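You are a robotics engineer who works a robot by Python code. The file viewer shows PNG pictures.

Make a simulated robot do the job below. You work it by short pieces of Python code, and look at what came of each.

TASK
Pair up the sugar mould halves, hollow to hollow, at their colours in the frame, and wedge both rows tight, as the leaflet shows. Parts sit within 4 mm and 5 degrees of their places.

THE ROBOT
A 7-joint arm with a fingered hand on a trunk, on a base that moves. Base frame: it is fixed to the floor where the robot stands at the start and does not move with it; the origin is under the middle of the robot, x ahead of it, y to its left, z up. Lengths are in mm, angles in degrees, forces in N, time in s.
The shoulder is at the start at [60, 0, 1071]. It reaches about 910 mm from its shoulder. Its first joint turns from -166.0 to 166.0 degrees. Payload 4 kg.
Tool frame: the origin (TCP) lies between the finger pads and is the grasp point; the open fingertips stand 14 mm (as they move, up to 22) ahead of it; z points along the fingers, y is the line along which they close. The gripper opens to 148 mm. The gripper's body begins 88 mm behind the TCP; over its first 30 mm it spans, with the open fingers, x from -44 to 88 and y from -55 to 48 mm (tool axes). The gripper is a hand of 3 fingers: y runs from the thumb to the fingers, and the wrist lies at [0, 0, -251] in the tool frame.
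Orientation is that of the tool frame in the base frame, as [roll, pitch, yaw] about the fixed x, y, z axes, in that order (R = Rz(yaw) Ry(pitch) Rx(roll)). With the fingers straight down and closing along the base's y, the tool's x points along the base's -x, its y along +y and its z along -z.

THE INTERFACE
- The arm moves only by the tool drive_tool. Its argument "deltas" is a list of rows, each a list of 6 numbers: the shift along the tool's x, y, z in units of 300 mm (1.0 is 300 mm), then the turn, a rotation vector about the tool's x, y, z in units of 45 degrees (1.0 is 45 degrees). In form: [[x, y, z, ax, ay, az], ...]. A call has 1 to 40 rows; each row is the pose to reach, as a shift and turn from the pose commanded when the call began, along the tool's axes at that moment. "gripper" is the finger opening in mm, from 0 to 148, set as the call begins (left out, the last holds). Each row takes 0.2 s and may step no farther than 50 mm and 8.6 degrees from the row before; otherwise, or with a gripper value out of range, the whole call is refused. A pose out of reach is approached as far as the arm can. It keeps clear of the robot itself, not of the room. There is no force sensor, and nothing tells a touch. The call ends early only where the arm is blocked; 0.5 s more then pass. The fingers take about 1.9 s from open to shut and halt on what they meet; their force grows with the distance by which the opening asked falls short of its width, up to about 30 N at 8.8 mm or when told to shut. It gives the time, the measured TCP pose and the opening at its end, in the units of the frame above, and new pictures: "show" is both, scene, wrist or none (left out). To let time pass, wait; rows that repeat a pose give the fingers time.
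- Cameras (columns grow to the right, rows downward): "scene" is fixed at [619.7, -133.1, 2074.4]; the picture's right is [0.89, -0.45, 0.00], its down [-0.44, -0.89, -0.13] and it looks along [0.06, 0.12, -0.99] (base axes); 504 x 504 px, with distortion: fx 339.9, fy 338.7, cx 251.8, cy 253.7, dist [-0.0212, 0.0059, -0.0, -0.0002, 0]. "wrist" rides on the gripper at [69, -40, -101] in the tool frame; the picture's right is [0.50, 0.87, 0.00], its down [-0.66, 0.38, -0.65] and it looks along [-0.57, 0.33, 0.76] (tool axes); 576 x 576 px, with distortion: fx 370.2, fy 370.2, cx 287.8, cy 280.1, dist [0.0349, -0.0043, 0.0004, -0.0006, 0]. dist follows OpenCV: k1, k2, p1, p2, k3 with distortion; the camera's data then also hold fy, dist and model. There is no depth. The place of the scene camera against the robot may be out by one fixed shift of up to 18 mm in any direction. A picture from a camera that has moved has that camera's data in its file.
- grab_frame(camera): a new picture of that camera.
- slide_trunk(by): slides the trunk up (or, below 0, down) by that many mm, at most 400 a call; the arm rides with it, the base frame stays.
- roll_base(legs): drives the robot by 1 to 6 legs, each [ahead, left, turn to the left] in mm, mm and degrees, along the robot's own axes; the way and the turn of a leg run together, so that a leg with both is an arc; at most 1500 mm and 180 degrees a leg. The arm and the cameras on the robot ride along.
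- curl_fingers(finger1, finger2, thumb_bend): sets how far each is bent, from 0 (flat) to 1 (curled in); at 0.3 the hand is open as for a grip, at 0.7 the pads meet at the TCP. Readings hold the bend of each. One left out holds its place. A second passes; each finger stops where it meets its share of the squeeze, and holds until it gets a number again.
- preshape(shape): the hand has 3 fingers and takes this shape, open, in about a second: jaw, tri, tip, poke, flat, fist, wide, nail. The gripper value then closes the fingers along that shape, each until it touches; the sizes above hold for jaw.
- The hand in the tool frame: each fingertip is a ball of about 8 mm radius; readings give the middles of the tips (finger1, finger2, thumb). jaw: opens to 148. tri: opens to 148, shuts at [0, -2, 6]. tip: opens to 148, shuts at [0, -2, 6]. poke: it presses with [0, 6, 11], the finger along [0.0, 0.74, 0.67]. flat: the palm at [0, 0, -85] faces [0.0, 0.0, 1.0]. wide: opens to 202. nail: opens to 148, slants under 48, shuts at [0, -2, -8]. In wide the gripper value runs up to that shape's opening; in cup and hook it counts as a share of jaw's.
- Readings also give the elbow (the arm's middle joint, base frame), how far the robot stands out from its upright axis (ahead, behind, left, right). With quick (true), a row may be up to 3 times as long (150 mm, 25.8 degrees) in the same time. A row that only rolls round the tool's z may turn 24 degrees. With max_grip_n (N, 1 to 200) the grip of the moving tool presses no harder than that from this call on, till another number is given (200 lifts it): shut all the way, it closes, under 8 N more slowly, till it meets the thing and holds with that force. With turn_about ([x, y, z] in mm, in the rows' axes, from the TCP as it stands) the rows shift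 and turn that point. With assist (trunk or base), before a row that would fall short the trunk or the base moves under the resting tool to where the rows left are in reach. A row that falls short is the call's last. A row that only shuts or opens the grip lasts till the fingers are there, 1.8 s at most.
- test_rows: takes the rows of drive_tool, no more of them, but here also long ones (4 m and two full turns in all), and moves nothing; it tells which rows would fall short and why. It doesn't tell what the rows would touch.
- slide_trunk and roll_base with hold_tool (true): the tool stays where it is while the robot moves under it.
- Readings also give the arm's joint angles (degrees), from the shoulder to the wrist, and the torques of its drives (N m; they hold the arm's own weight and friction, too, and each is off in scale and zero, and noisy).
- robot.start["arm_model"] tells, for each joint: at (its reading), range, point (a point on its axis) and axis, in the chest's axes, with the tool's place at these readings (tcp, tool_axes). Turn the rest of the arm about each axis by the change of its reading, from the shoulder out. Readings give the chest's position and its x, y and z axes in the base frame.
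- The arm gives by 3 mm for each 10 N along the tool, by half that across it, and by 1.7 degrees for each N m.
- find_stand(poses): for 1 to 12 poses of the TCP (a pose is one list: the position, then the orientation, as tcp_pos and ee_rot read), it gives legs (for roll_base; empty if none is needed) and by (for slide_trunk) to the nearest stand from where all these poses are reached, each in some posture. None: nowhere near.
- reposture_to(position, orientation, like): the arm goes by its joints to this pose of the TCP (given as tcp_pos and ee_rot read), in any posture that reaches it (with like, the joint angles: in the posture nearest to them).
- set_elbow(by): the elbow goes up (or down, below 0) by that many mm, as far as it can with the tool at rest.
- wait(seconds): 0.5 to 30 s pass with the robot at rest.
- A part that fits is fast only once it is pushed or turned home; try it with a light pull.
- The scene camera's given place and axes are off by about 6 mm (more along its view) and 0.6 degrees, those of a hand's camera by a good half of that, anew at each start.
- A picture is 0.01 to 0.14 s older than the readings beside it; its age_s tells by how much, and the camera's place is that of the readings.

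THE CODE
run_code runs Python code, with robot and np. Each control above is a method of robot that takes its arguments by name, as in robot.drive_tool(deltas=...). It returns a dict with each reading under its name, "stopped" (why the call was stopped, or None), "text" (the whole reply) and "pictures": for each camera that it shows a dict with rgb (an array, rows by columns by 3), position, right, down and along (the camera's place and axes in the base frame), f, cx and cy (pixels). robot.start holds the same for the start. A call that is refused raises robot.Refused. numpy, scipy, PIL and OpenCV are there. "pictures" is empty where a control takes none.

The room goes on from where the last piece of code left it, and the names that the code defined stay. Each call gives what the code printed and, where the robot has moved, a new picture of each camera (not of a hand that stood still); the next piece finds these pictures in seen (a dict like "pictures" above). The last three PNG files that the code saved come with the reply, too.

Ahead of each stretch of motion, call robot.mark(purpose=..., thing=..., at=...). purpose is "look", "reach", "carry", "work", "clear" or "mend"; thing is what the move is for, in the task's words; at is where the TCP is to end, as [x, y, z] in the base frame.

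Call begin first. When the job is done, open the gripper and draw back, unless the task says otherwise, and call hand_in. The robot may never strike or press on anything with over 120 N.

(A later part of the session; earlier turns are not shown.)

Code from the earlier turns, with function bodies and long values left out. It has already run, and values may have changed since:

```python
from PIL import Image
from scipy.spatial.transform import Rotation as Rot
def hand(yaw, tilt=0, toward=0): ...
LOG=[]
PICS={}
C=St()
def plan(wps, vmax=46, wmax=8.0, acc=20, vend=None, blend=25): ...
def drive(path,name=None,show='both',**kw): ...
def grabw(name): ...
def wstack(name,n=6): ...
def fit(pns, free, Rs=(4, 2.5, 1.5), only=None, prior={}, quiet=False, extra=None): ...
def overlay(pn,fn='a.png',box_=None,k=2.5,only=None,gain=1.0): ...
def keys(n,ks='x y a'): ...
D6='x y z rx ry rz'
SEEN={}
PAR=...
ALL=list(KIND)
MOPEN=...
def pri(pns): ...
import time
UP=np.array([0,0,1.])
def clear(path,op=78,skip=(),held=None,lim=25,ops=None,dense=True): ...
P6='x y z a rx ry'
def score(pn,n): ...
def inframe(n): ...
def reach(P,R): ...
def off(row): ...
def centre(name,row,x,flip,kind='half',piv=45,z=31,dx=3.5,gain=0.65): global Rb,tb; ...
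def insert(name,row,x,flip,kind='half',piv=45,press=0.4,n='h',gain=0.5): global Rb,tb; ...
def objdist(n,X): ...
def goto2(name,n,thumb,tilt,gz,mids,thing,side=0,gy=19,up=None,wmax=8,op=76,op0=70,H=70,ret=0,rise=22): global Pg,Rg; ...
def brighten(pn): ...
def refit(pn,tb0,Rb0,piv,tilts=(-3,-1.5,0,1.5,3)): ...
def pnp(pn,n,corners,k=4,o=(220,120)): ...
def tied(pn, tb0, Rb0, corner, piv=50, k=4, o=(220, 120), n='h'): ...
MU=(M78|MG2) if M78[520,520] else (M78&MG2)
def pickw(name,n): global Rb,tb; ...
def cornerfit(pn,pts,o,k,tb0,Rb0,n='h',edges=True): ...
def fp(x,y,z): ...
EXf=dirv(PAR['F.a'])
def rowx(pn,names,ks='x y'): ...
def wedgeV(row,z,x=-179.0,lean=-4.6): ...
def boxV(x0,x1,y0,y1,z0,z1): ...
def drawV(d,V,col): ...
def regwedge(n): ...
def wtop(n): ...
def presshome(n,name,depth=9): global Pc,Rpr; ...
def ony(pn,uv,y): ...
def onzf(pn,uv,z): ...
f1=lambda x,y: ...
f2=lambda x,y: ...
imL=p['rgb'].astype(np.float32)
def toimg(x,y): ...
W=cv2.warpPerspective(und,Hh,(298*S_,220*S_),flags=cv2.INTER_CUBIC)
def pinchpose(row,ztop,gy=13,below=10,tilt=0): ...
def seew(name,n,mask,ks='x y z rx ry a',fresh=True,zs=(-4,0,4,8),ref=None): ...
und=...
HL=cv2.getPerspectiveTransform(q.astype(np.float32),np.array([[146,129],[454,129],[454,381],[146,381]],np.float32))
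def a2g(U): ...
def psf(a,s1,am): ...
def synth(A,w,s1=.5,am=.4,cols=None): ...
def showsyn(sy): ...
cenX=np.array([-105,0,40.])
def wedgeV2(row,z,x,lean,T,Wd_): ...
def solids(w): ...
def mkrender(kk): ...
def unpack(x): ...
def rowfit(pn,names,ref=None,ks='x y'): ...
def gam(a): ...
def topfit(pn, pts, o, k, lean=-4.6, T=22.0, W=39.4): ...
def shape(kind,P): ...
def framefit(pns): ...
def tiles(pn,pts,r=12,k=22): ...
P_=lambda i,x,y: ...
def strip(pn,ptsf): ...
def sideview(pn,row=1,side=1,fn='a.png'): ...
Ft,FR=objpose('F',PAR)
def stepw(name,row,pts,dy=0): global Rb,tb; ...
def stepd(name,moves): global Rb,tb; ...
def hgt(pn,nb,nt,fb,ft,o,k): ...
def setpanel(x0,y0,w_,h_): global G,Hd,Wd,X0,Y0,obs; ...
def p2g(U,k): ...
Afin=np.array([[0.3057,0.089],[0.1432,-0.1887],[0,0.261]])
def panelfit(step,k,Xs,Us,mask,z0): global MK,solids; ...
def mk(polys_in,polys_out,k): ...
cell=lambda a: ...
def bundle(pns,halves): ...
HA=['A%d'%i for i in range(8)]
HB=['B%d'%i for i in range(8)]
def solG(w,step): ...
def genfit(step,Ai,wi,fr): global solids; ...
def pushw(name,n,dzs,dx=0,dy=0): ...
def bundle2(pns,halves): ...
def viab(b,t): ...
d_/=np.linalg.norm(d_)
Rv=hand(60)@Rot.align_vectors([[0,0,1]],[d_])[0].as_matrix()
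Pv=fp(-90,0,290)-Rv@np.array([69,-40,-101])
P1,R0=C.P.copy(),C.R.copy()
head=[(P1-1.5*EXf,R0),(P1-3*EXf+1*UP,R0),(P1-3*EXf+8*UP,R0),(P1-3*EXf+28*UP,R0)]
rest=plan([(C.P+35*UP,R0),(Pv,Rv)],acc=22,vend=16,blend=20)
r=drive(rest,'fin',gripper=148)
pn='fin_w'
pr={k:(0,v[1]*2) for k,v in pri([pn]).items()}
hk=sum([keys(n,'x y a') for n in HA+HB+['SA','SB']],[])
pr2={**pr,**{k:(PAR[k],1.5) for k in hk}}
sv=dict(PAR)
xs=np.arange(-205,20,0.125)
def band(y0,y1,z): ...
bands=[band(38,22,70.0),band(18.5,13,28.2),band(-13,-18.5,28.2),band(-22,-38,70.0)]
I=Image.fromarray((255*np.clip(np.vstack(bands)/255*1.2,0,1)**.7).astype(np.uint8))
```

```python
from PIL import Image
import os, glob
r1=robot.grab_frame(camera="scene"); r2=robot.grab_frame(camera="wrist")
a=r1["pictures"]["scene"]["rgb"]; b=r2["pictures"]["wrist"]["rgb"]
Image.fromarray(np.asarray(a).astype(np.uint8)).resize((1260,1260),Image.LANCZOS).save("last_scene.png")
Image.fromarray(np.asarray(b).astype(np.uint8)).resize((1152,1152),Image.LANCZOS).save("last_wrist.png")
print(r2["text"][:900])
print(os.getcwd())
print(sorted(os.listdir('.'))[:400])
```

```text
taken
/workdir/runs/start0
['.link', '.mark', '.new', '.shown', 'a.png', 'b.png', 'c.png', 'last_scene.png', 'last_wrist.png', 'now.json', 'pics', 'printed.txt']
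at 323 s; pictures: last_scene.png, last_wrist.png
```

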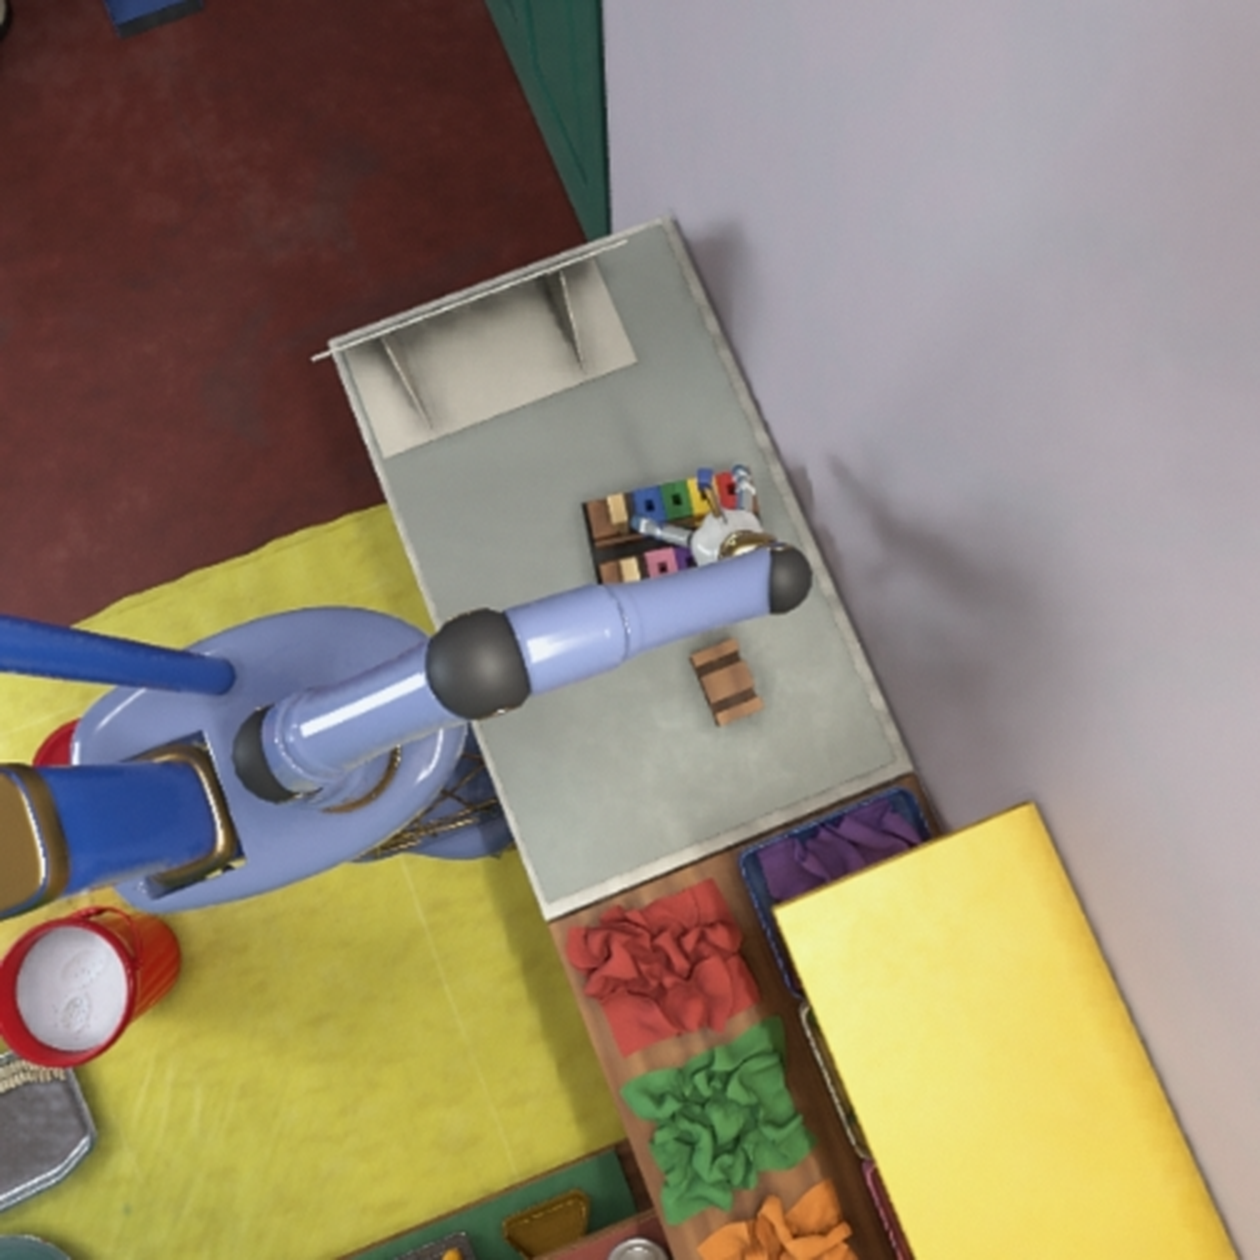

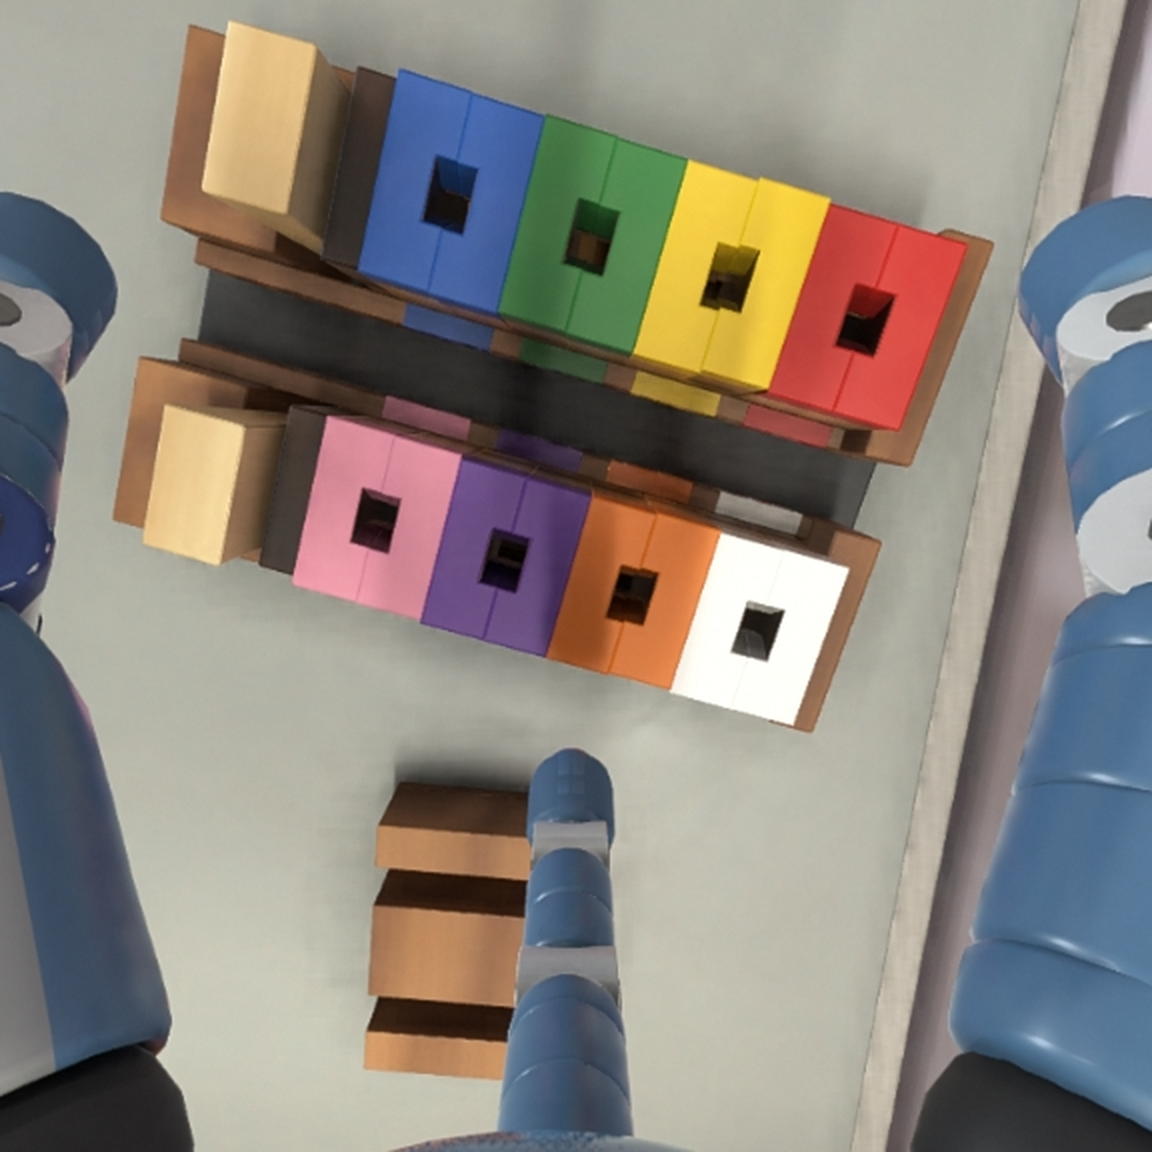

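```python
fs=sorted(os.listdir('pics'))
from PIL import ImageDraw
ws=[f for f in fs if f.endswith('wrist.png')][:20]
M=Image.new('RGB',(5*288,4*288))
for i,f in enumerate(ws):
    im_=Image.open('pics/'+f).convert('RGB').resize((288,288)); ImageDraw.Draw(im_).text((4,4),f,fill=(255,0,0)); M.paste(im_,((i%5)*288,(i//5)*288))
M.save('a.png')
print(imL.shape, und.shape, W.shape)
```

```text
(576, 576, 3) (522, 732, 2) (1100, 1490, 3)
at 323 s; pictures: a.png
```

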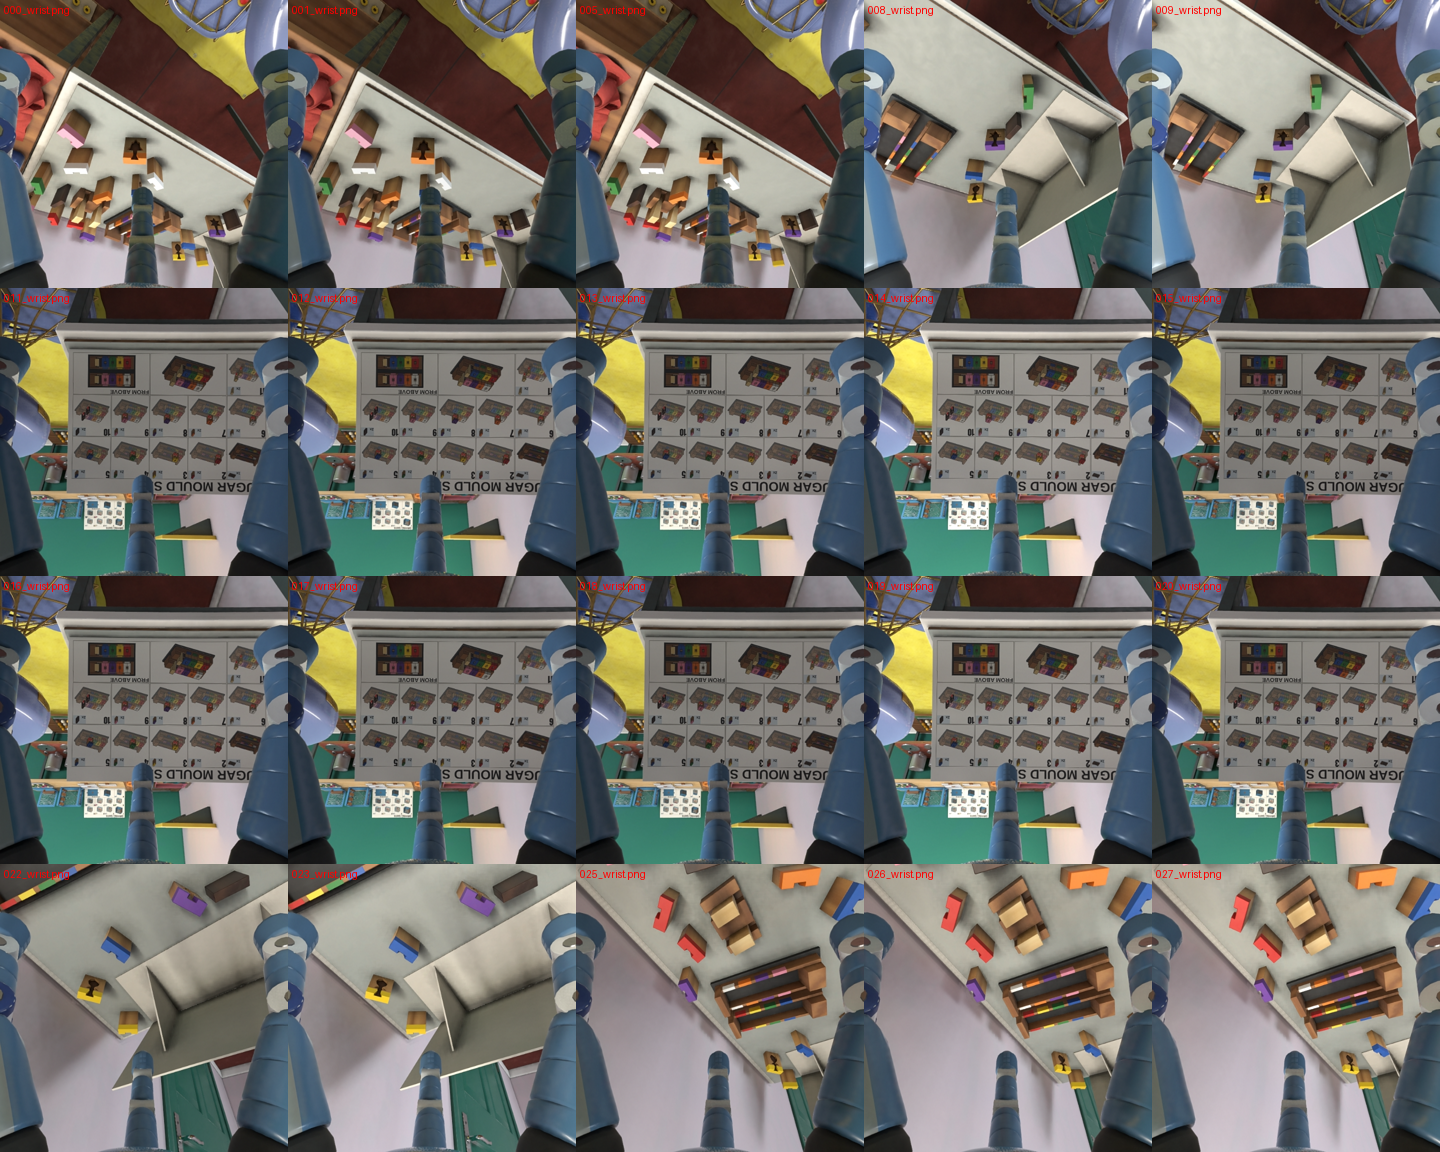

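```python
L=np.mean([np.asarray(Image.open('pics/%03d_wrist.png'%i).convert('RGB')).astype(float) for i in range(11,21)],axis=0)
L=np.clip(L*1.7,0,255).astype(np.uint8)[::-1,::-1]
Li=Image.fromarray(L)
Li.crop((30,160,450,460)).resize((1680,1200),Image.LANCZOS).save('a.png')
Li.crop((140,355,270,450)).resize((1560,1140),Image.LANCZOS).save('b.png')
Li.crop((285,355,425,450)).resize((1540,1045),Image.LANCZOS).save('c.png')
```

```text
at 323 s; pictures: a.png, b.png, c.png
```

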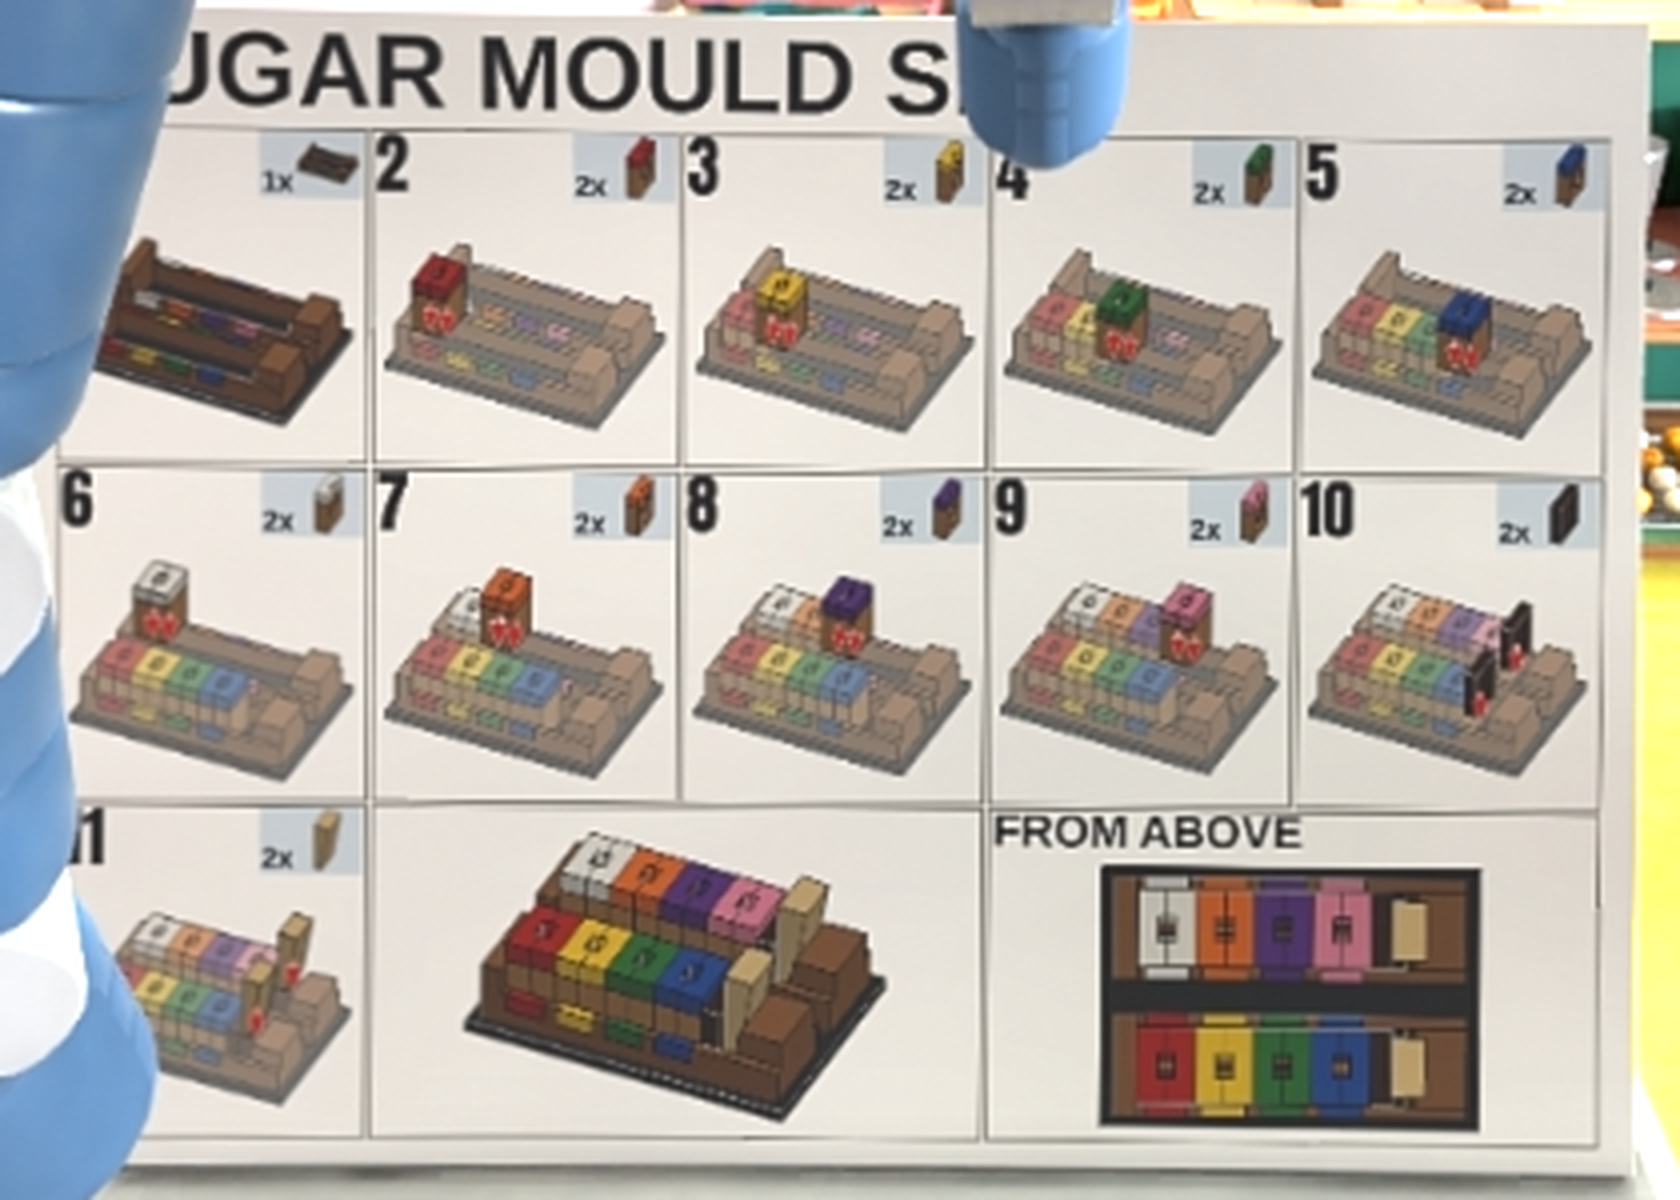

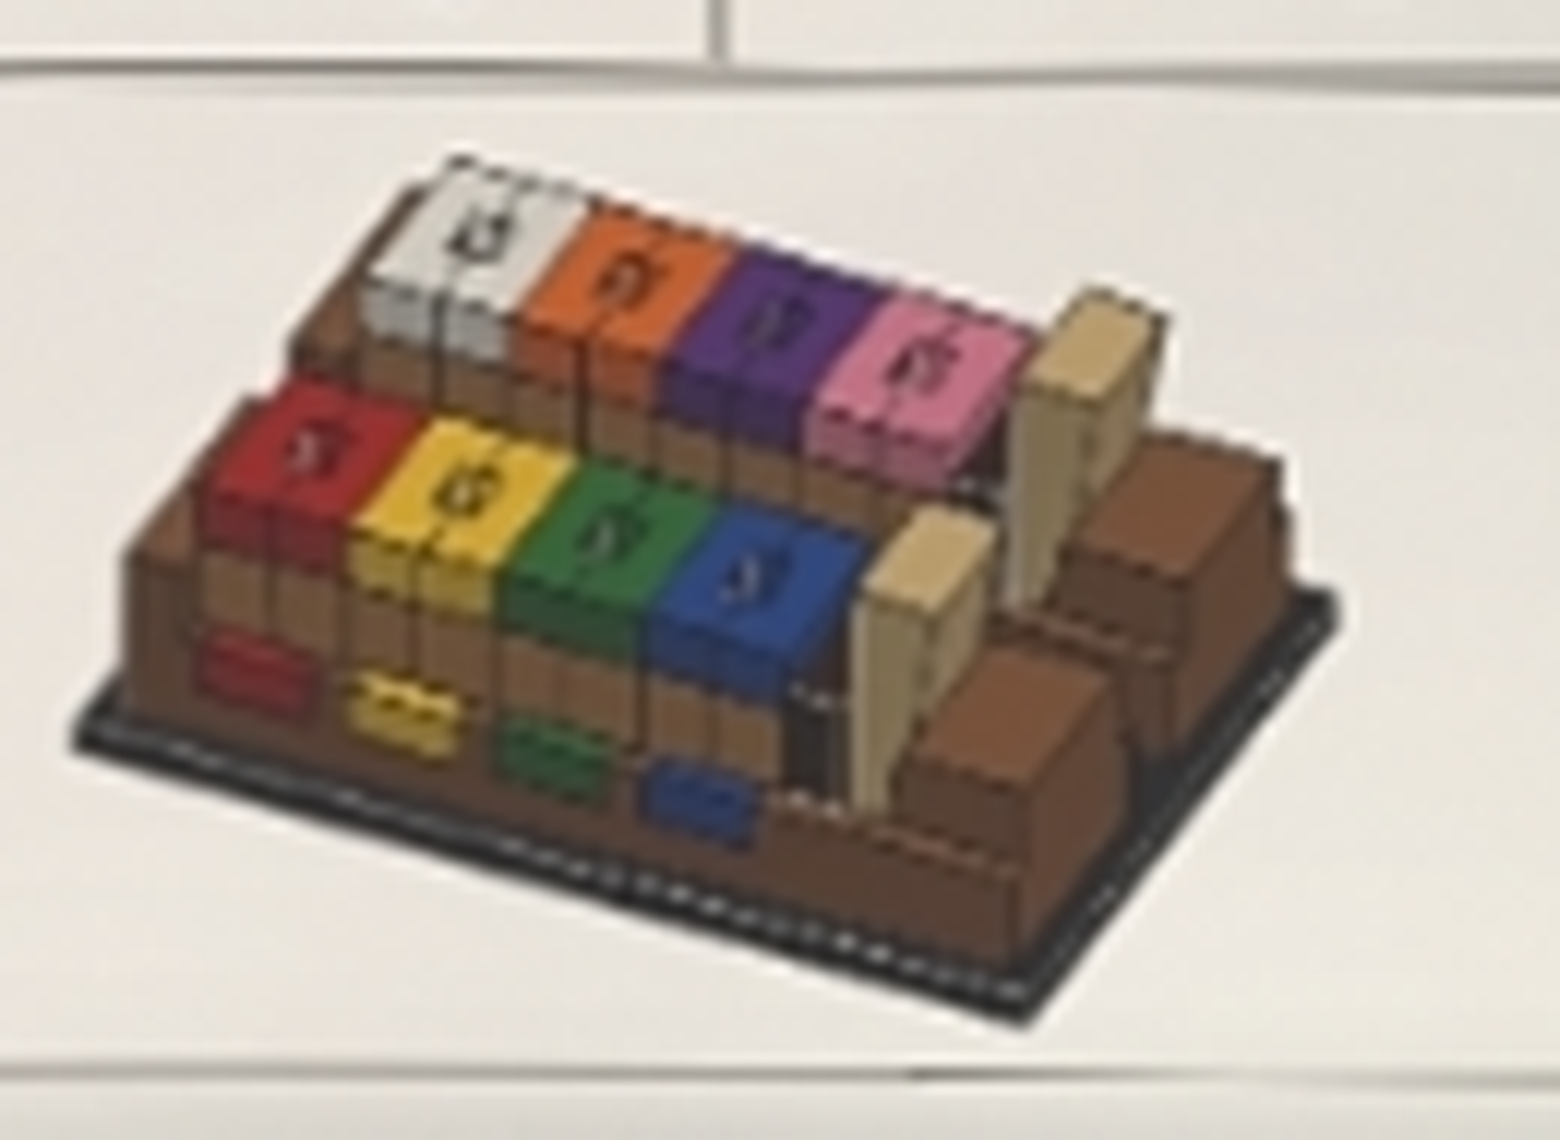

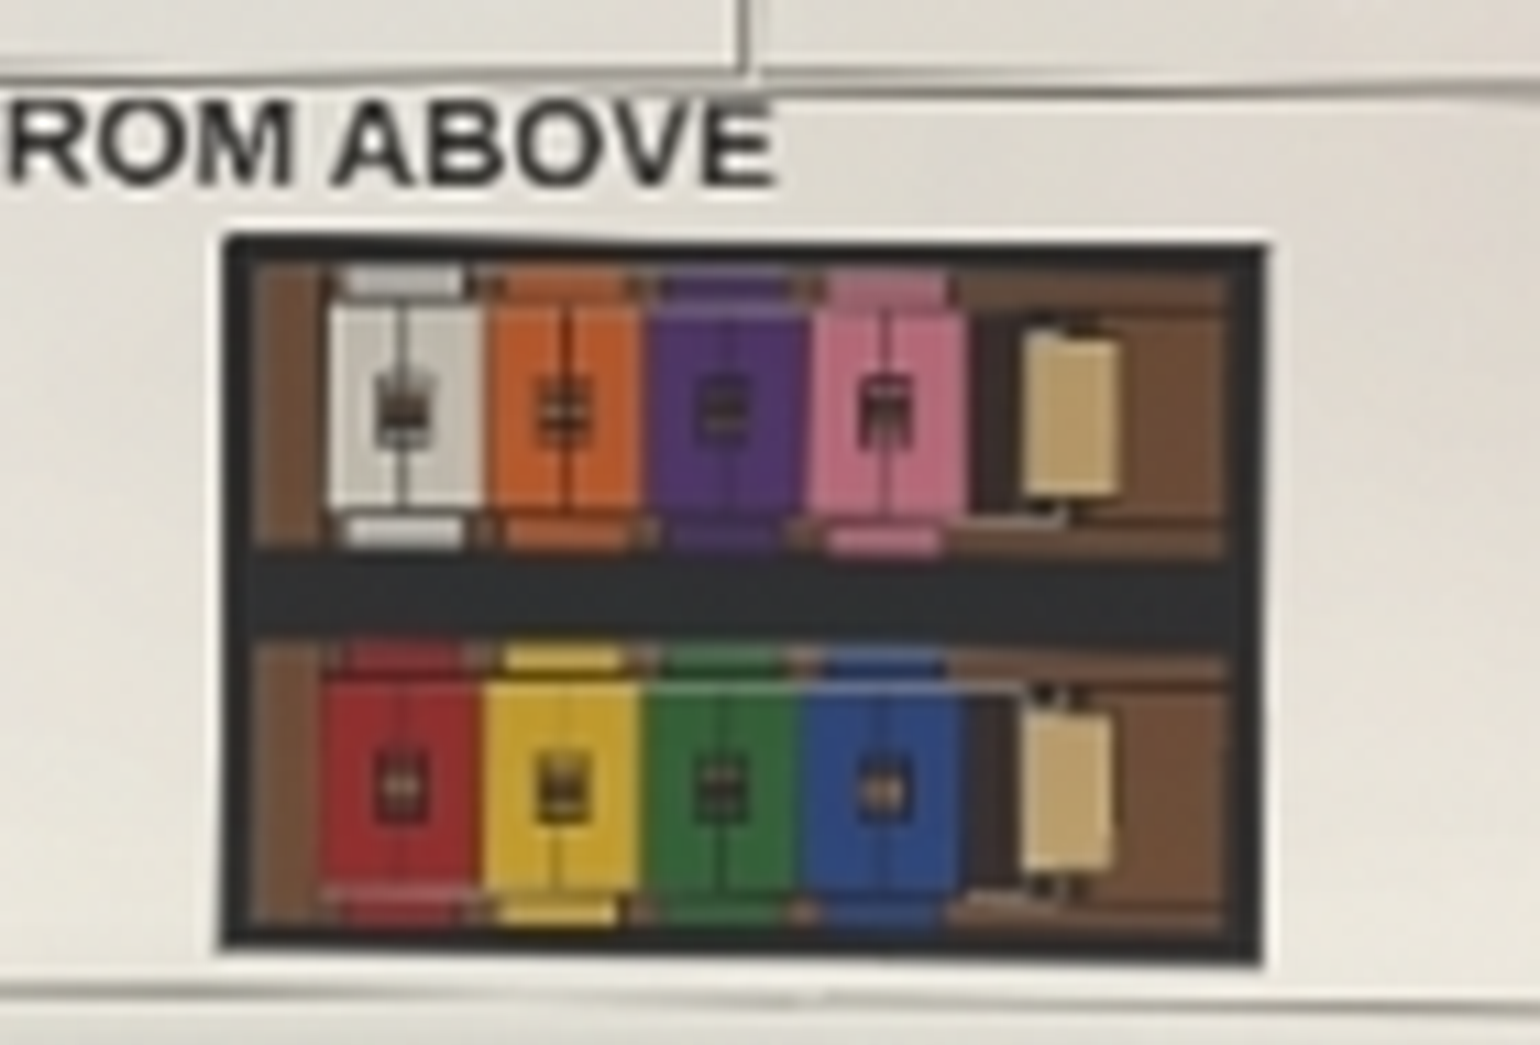

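```python
import inspect
sc={k:v for k,v in globals().items() if isinstance(v,(int,float,np.floating)) and not k.startswith('_')}
print({k:round(float(v),2) for k,v in PAR.items() if '.' not in k})
for n in ALL:
    try: print(n,inframe(n))
    except Exception as e: print(n,e)
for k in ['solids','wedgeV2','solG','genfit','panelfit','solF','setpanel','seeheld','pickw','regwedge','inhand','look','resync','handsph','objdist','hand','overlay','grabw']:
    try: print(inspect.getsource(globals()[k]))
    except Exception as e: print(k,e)
```

```text
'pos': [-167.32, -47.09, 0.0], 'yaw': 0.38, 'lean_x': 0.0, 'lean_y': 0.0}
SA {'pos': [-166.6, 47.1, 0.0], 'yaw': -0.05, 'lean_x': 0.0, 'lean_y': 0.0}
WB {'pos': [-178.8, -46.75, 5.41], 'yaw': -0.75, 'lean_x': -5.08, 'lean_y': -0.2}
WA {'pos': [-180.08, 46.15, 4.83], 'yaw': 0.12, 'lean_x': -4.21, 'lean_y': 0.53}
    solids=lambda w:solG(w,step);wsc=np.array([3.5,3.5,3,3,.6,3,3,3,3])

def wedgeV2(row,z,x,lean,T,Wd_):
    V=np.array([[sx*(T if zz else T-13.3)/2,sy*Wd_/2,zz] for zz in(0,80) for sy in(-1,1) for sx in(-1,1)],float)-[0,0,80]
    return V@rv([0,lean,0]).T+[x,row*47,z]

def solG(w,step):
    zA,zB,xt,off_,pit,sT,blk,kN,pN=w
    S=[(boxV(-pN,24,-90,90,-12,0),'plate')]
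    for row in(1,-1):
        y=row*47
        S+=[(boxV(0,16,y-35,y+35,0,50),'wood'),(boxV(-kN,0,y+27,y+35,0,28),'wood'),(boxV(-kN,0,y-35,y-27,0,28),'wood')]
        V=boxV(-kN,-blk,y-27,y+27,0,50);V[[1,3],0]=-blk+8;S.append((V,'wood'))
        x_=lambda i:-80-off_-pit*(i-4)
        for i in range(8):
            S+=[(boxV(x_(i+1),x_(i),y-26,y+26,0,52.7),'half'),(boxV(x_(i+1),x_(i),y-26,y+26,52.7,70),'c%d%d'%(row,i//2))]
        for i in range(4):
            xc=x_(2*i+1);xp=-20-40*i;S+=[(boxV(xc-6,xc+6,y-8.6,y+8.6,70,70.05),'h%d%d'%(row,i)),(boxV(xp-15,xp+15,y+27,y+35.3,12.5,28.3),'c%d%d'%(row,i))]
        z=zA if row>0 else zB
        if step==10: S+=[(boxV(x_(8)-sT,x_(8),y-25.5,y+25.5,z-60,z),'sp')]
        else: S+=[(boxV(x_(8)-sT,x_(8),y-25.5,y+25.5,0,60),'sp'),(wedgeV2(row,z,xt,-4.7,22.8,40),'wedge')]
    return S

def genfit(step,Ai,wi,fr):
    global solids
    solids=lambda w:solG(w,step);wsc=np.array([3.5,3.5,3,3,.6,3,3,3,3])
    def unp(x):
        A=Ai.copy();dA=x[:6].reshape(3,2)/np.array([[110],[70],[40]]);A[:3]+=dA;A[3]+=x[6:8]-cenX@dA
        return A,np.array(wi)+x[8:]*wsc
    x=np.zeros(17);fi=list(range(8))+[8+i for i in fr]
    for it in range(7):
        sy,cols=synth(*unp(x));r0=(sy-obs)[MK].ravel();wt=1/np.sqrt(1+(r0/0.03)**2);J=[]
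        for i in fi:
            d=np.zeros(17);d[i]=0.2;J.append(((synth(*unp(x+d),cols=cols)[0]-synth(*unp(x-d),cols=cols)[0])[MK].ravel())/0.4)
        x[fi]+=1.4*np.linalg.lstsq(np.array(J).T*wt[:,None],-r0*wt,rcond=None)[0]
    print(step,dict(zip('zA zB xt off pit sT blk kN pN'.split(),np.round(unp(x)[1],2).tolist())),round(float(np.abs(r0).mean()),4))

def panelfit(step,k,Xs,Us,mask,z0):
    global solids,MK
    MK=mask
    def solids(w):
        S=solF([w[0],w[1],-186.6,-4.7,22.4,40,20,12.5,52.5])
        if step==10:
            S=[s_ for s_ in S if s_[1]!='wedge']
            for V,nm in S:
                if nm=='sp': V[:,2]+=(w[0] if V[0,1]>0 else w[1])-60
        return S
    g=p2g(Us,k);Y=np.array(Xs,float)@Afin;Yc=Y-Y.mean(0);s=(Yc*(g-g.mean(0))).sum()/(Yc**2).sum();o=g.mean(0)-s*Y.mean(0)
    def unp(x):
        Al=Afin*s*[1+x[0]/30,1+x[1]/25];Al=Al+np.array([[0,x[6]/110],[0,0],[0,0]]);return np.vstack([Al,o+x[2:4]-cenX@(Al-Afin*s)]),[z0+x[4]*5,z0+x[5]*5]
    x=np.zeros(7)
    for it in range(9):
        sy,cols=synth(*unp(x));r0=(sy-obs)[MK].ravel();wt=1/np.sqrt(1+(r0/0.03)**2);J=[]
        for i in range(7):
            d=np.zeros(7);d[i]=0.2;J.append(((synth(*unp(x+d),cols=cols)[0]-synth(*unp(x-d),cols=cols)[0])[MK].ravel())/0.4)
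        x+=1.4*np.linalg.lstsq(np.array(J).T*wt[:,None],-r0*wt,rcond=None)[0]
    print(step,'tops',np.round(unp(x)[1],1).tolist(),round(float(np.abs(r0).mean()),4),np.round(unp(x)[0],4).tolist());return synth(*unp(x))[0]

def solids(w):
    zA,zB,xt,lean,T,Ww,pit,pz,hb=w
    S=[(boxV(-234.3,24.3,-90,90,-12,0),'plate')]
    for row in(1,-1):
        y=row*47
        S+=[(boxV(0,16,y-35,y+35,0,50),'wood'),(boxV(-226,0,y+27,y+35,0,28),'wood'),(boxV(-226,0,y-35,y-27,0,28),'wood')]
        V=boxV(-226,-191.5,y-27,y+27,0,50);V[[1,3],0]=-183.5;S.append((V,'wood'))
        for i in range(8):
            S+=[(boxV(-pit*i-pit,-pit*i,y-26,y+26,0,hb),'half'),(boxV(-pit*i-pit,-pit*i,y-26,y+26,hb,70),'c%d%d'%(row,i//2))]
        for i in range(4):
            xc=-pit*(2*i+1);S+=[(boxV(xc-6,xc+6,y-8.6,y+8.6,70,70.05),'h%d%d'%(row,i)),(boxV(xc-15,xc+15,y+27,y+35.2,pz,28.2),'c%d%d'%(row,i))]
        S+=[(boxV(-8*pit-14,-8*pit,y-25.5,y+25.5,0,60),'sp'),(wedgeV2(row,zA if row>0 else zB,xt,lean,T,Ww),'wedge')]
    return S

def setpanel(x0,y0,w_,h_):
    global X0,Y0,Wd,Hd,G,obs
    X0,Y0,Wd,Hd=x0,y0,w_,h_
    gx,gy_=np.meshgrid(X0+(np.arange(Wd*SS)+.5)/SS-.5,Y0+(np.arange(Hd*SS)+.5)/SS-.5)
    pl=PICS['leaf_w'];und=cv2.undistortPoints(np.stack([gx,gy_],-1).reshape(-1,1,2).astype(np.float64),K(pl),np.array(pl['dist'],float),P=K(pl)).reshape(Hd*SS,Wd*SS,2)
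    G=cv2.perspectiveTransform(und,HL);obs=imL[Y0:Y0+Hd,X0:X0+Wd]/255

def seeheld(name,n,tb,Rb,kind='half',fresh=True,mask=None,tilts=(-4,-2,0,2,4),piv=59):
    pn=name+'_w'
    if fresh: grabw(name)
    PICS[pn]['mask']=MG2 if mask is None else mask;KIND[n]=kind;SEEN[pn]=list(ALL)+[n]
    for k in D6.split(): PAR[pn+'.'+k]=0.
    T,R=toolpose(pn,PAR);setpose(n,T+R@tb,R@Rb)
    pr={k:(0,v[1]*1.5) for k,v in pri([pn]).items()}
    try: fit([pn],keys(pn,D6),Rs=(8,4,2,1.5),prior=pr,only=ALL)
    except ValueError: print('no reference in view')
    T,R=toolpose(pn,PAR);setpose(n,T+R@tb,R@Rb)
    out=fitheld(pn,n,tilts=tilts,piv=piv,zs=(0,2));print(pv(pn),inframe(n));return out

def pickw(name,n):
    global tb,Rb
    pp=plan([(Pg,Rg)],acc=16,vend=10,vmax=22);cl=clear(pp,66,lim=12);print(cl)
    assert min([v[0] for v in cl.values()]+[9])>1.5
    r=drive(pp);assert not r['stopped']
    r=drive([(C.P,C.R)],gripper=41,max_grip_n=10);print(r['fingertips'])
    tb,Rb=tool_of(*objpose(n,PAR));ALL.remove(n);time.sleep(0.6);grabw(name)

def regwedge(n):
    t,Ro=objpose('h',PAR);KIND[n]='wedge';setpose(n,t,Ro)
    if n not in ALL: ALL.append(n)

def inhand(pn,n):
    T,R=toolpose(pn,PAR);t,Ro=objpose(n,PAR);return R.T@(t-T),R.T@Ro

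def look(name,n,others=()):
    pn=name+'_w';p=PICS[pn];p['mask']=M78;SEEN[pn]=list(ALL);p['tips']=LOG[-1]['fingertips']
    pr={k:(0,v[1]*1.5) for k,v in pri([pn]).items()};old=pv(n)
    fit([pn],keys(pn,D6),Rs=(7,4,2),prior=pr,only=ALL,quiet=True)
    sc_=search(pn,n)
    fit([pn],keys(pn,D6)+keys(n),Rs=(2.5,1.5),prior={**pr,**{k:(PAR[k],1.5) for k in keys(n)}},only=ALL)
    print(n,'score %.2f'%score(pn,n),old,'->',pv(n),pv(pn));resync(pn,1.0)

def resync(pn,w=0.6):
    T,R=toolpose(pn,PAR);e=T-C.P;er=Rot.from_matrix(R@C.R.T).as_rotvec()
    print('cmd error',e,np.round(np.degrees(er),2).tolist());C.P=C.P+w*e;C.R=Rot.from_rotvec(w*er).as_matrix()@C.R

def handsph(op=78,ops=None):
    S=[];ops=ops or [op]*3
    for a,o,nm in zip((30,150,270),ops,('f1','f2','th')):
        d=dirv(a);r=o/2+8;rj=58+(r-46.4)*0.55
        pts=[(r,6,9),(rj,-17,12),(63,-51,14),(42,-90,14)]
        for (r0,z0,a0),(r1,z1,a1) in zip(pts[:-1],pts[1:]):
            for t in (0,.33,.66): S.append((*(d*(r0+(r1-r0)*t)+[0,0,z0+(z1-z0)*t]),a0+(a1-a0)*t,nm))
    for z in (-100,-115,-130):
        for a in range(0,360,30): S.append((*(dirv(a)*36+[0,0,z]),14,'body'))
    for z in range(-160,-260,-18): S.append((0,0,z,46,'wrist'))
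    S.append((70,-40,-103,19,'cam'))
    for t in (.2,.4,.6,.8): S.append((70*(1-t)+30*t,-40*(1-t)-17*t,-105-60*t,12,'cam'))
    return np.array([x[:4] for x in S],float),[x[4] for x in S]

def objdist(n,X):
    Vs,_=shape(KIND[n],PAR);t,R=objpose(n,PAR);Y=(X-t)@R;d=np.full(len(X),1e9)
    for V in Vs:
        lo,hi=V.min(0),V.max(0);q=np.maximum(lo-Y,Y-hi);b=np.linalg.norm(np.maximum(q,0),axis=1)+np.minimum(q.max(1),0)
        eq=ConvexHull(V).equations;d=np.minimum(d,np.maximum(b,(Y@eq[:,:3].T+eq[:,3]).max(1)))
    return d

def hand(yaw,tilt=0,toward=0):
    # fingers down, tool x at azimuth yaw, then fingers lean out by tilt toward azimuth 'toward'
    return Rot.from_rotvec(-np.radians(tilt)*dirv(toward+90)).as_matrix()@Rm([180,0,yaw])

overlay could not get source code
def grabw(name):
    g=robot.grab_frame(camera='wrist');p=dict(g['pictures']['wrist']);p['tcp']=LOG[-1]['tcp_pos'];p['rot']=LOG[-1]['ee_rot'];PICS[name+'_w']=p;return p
at 323 s; pictures: none, as the robot has not moved
```

```python
print({k:round(float(v),2) for k,v in PAR.items() if '.' not in k})
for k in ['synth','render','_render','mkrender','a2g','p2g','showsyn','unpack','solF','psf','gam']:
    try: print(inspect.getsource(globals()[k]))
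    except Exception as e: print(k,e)
print('Afin',Afin,'HL',HL,'cenX',cenX)
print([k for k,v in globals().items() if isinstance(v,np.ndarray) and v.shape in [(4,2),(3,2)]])
import cv2
big=cv2.resize(np.ascontiguousarray(L[355:450,140:270]),None,fx=12,fy=12,interpolation=cv2.INTER_CUBIC)
I=Image.fromarray(big[200:900,550:1350]).resize((1600,1400),Image.BICUBIC);d=ImageDraw.Draw(I)
for x in range(600,1350,50): d.line([((x-550)*2,0),((x-550)*2,1400)],fill=(0,255,255),width=1); d.text(((x-550)*2+3,3),str(x),fill=(255,0,0))
for y in range(250,900,50): d.line([(0,(y-200)*2),(1600,(y-200)*2)],fill=(0,255,255),width=1); d.text((3,(y-200)*2+3),str(y),fill=(255,0,0))
I.save('a.png')
```

```text
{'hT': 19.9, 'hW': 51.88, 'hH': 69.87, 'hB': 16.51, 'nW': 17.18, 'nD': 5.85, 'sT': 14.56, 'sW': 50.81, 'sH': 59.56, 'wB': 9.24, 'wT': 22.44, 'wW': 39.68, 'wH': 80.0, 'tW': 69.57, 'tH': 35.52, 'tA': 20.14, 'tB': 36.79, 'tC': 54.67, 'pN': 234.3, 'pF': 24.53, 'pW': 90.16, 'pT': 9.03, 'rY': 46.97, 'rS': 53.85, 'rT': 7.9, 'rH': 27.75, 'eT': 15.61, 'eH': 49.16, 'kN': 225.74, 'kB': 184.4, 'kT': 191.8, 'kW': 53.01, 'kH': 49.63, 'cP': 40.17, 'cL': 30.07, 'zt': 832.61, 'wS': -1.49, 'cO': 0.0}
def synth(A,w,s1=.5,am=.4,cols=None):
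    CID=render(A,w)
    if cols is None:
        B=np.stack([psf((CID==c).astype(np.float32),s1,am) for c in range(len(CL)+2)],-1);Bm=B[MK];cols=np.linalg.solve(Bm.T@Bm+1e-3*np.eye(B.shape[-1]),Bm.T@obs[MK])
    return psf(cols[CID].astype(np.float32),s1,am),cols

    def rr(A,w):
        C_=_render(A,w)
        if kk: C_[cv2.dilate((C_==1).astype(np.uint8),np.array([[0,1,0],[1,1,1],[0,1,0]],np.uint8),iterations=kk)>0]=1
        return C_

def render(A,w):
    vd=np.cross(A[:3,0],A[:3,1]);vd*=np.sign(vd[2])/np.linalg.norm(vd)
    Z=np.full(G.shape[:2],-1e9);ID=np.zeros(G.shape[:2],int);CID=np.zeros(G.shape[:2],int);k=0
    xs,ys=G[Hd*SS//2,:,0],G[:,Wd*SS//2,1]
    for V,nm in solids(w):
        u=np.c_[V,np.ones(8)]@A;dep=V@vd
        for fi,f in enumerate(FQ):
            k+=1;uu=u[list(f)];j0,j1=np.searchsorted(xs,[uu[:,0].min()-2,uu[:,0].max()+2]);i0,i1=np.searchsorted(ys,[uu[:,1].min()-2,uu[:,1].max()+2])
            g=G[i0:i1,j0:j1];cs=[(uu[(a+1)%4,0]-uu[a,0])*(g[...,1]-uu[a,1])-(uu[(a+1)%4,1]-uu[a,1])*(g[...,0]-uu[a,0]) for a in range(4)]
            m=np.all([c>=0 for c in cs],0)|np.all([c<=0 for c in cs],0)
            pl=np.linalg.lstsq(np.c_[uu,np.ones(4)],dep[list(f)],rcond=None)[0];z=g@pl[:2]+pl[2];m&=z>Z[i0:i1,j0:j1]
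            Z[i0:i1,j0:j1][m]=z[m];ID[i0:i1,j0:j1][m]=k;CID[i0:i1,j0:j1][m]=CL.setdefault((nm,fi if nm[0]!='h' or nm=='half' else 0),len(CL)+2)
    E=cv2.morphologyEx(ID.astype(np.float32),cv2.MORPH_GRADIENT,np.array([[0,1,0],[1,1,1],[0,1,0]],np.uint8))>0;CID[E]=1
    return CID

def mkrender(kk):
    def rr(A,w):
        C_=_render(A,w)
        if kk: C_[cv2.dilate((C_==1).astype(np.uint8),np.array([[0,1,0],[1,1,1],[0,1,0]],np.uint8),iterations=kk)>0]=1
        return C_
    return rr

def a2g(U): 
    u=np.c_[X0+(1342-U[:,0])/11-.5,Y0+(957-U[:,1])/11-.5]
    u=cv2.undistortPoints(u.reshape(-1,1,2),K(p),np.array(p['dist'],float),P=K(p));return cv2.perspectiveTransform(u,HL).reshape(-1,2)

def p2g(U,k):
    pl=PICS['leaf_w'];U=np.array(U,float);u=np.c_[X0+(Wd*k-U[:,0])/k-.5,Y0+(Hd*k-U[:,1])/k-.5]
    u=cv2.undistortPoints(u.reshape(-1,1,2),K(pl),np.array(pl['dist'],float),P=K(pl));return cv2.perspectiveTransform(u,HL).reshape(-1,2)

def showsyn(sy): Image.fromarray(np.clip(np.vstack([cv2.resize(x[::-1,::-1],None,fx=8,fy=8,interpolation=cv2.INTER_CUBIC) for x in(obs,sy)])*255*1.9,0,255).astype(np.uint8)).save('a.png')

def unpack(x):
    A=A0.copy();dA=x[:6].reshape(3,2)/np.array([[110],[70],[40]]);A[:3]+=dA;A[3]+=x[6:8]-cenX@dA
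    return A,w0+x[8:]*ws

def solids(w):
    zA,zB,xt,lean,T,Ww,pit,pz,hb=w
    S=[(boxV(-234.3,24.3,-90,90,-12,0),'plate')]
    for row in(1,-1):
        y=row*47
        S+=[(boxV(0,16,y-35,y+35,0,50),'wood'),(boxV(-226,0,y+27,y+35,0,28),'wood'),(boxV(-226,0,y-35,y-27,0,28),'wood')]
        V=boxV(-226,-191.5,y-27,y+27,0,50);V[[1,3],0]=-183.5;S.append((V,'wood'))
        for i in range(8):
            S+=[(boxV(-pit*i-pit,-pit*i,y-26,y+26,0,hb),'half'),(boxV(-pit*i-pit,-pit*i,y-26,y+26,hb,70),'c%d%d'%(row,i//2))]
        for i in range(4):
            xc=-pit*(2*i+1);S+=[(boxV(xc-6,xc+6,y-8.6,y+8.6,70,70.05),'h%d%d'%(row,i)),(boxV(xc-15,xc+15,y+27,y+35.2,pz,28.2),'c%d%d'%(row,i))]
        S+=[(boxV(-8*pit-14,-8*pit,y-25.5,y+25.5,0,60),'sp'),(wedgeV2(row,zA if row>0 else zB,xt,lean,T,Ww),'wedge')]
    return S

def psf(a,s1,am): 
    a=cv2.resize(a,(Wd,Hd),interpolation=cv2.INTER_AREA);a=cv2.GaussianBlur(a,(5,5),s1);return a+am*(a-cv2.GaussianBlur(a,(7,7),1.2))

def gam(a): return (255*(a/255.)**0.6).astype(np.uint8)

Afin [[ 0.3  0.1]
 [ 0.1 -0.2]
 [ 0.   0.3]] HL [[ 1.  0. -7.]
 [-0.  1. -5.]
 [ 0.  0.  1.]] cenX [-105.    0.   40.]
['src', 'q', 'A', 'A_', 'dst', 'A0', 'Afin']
at 323 s; pictures: a.png
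```

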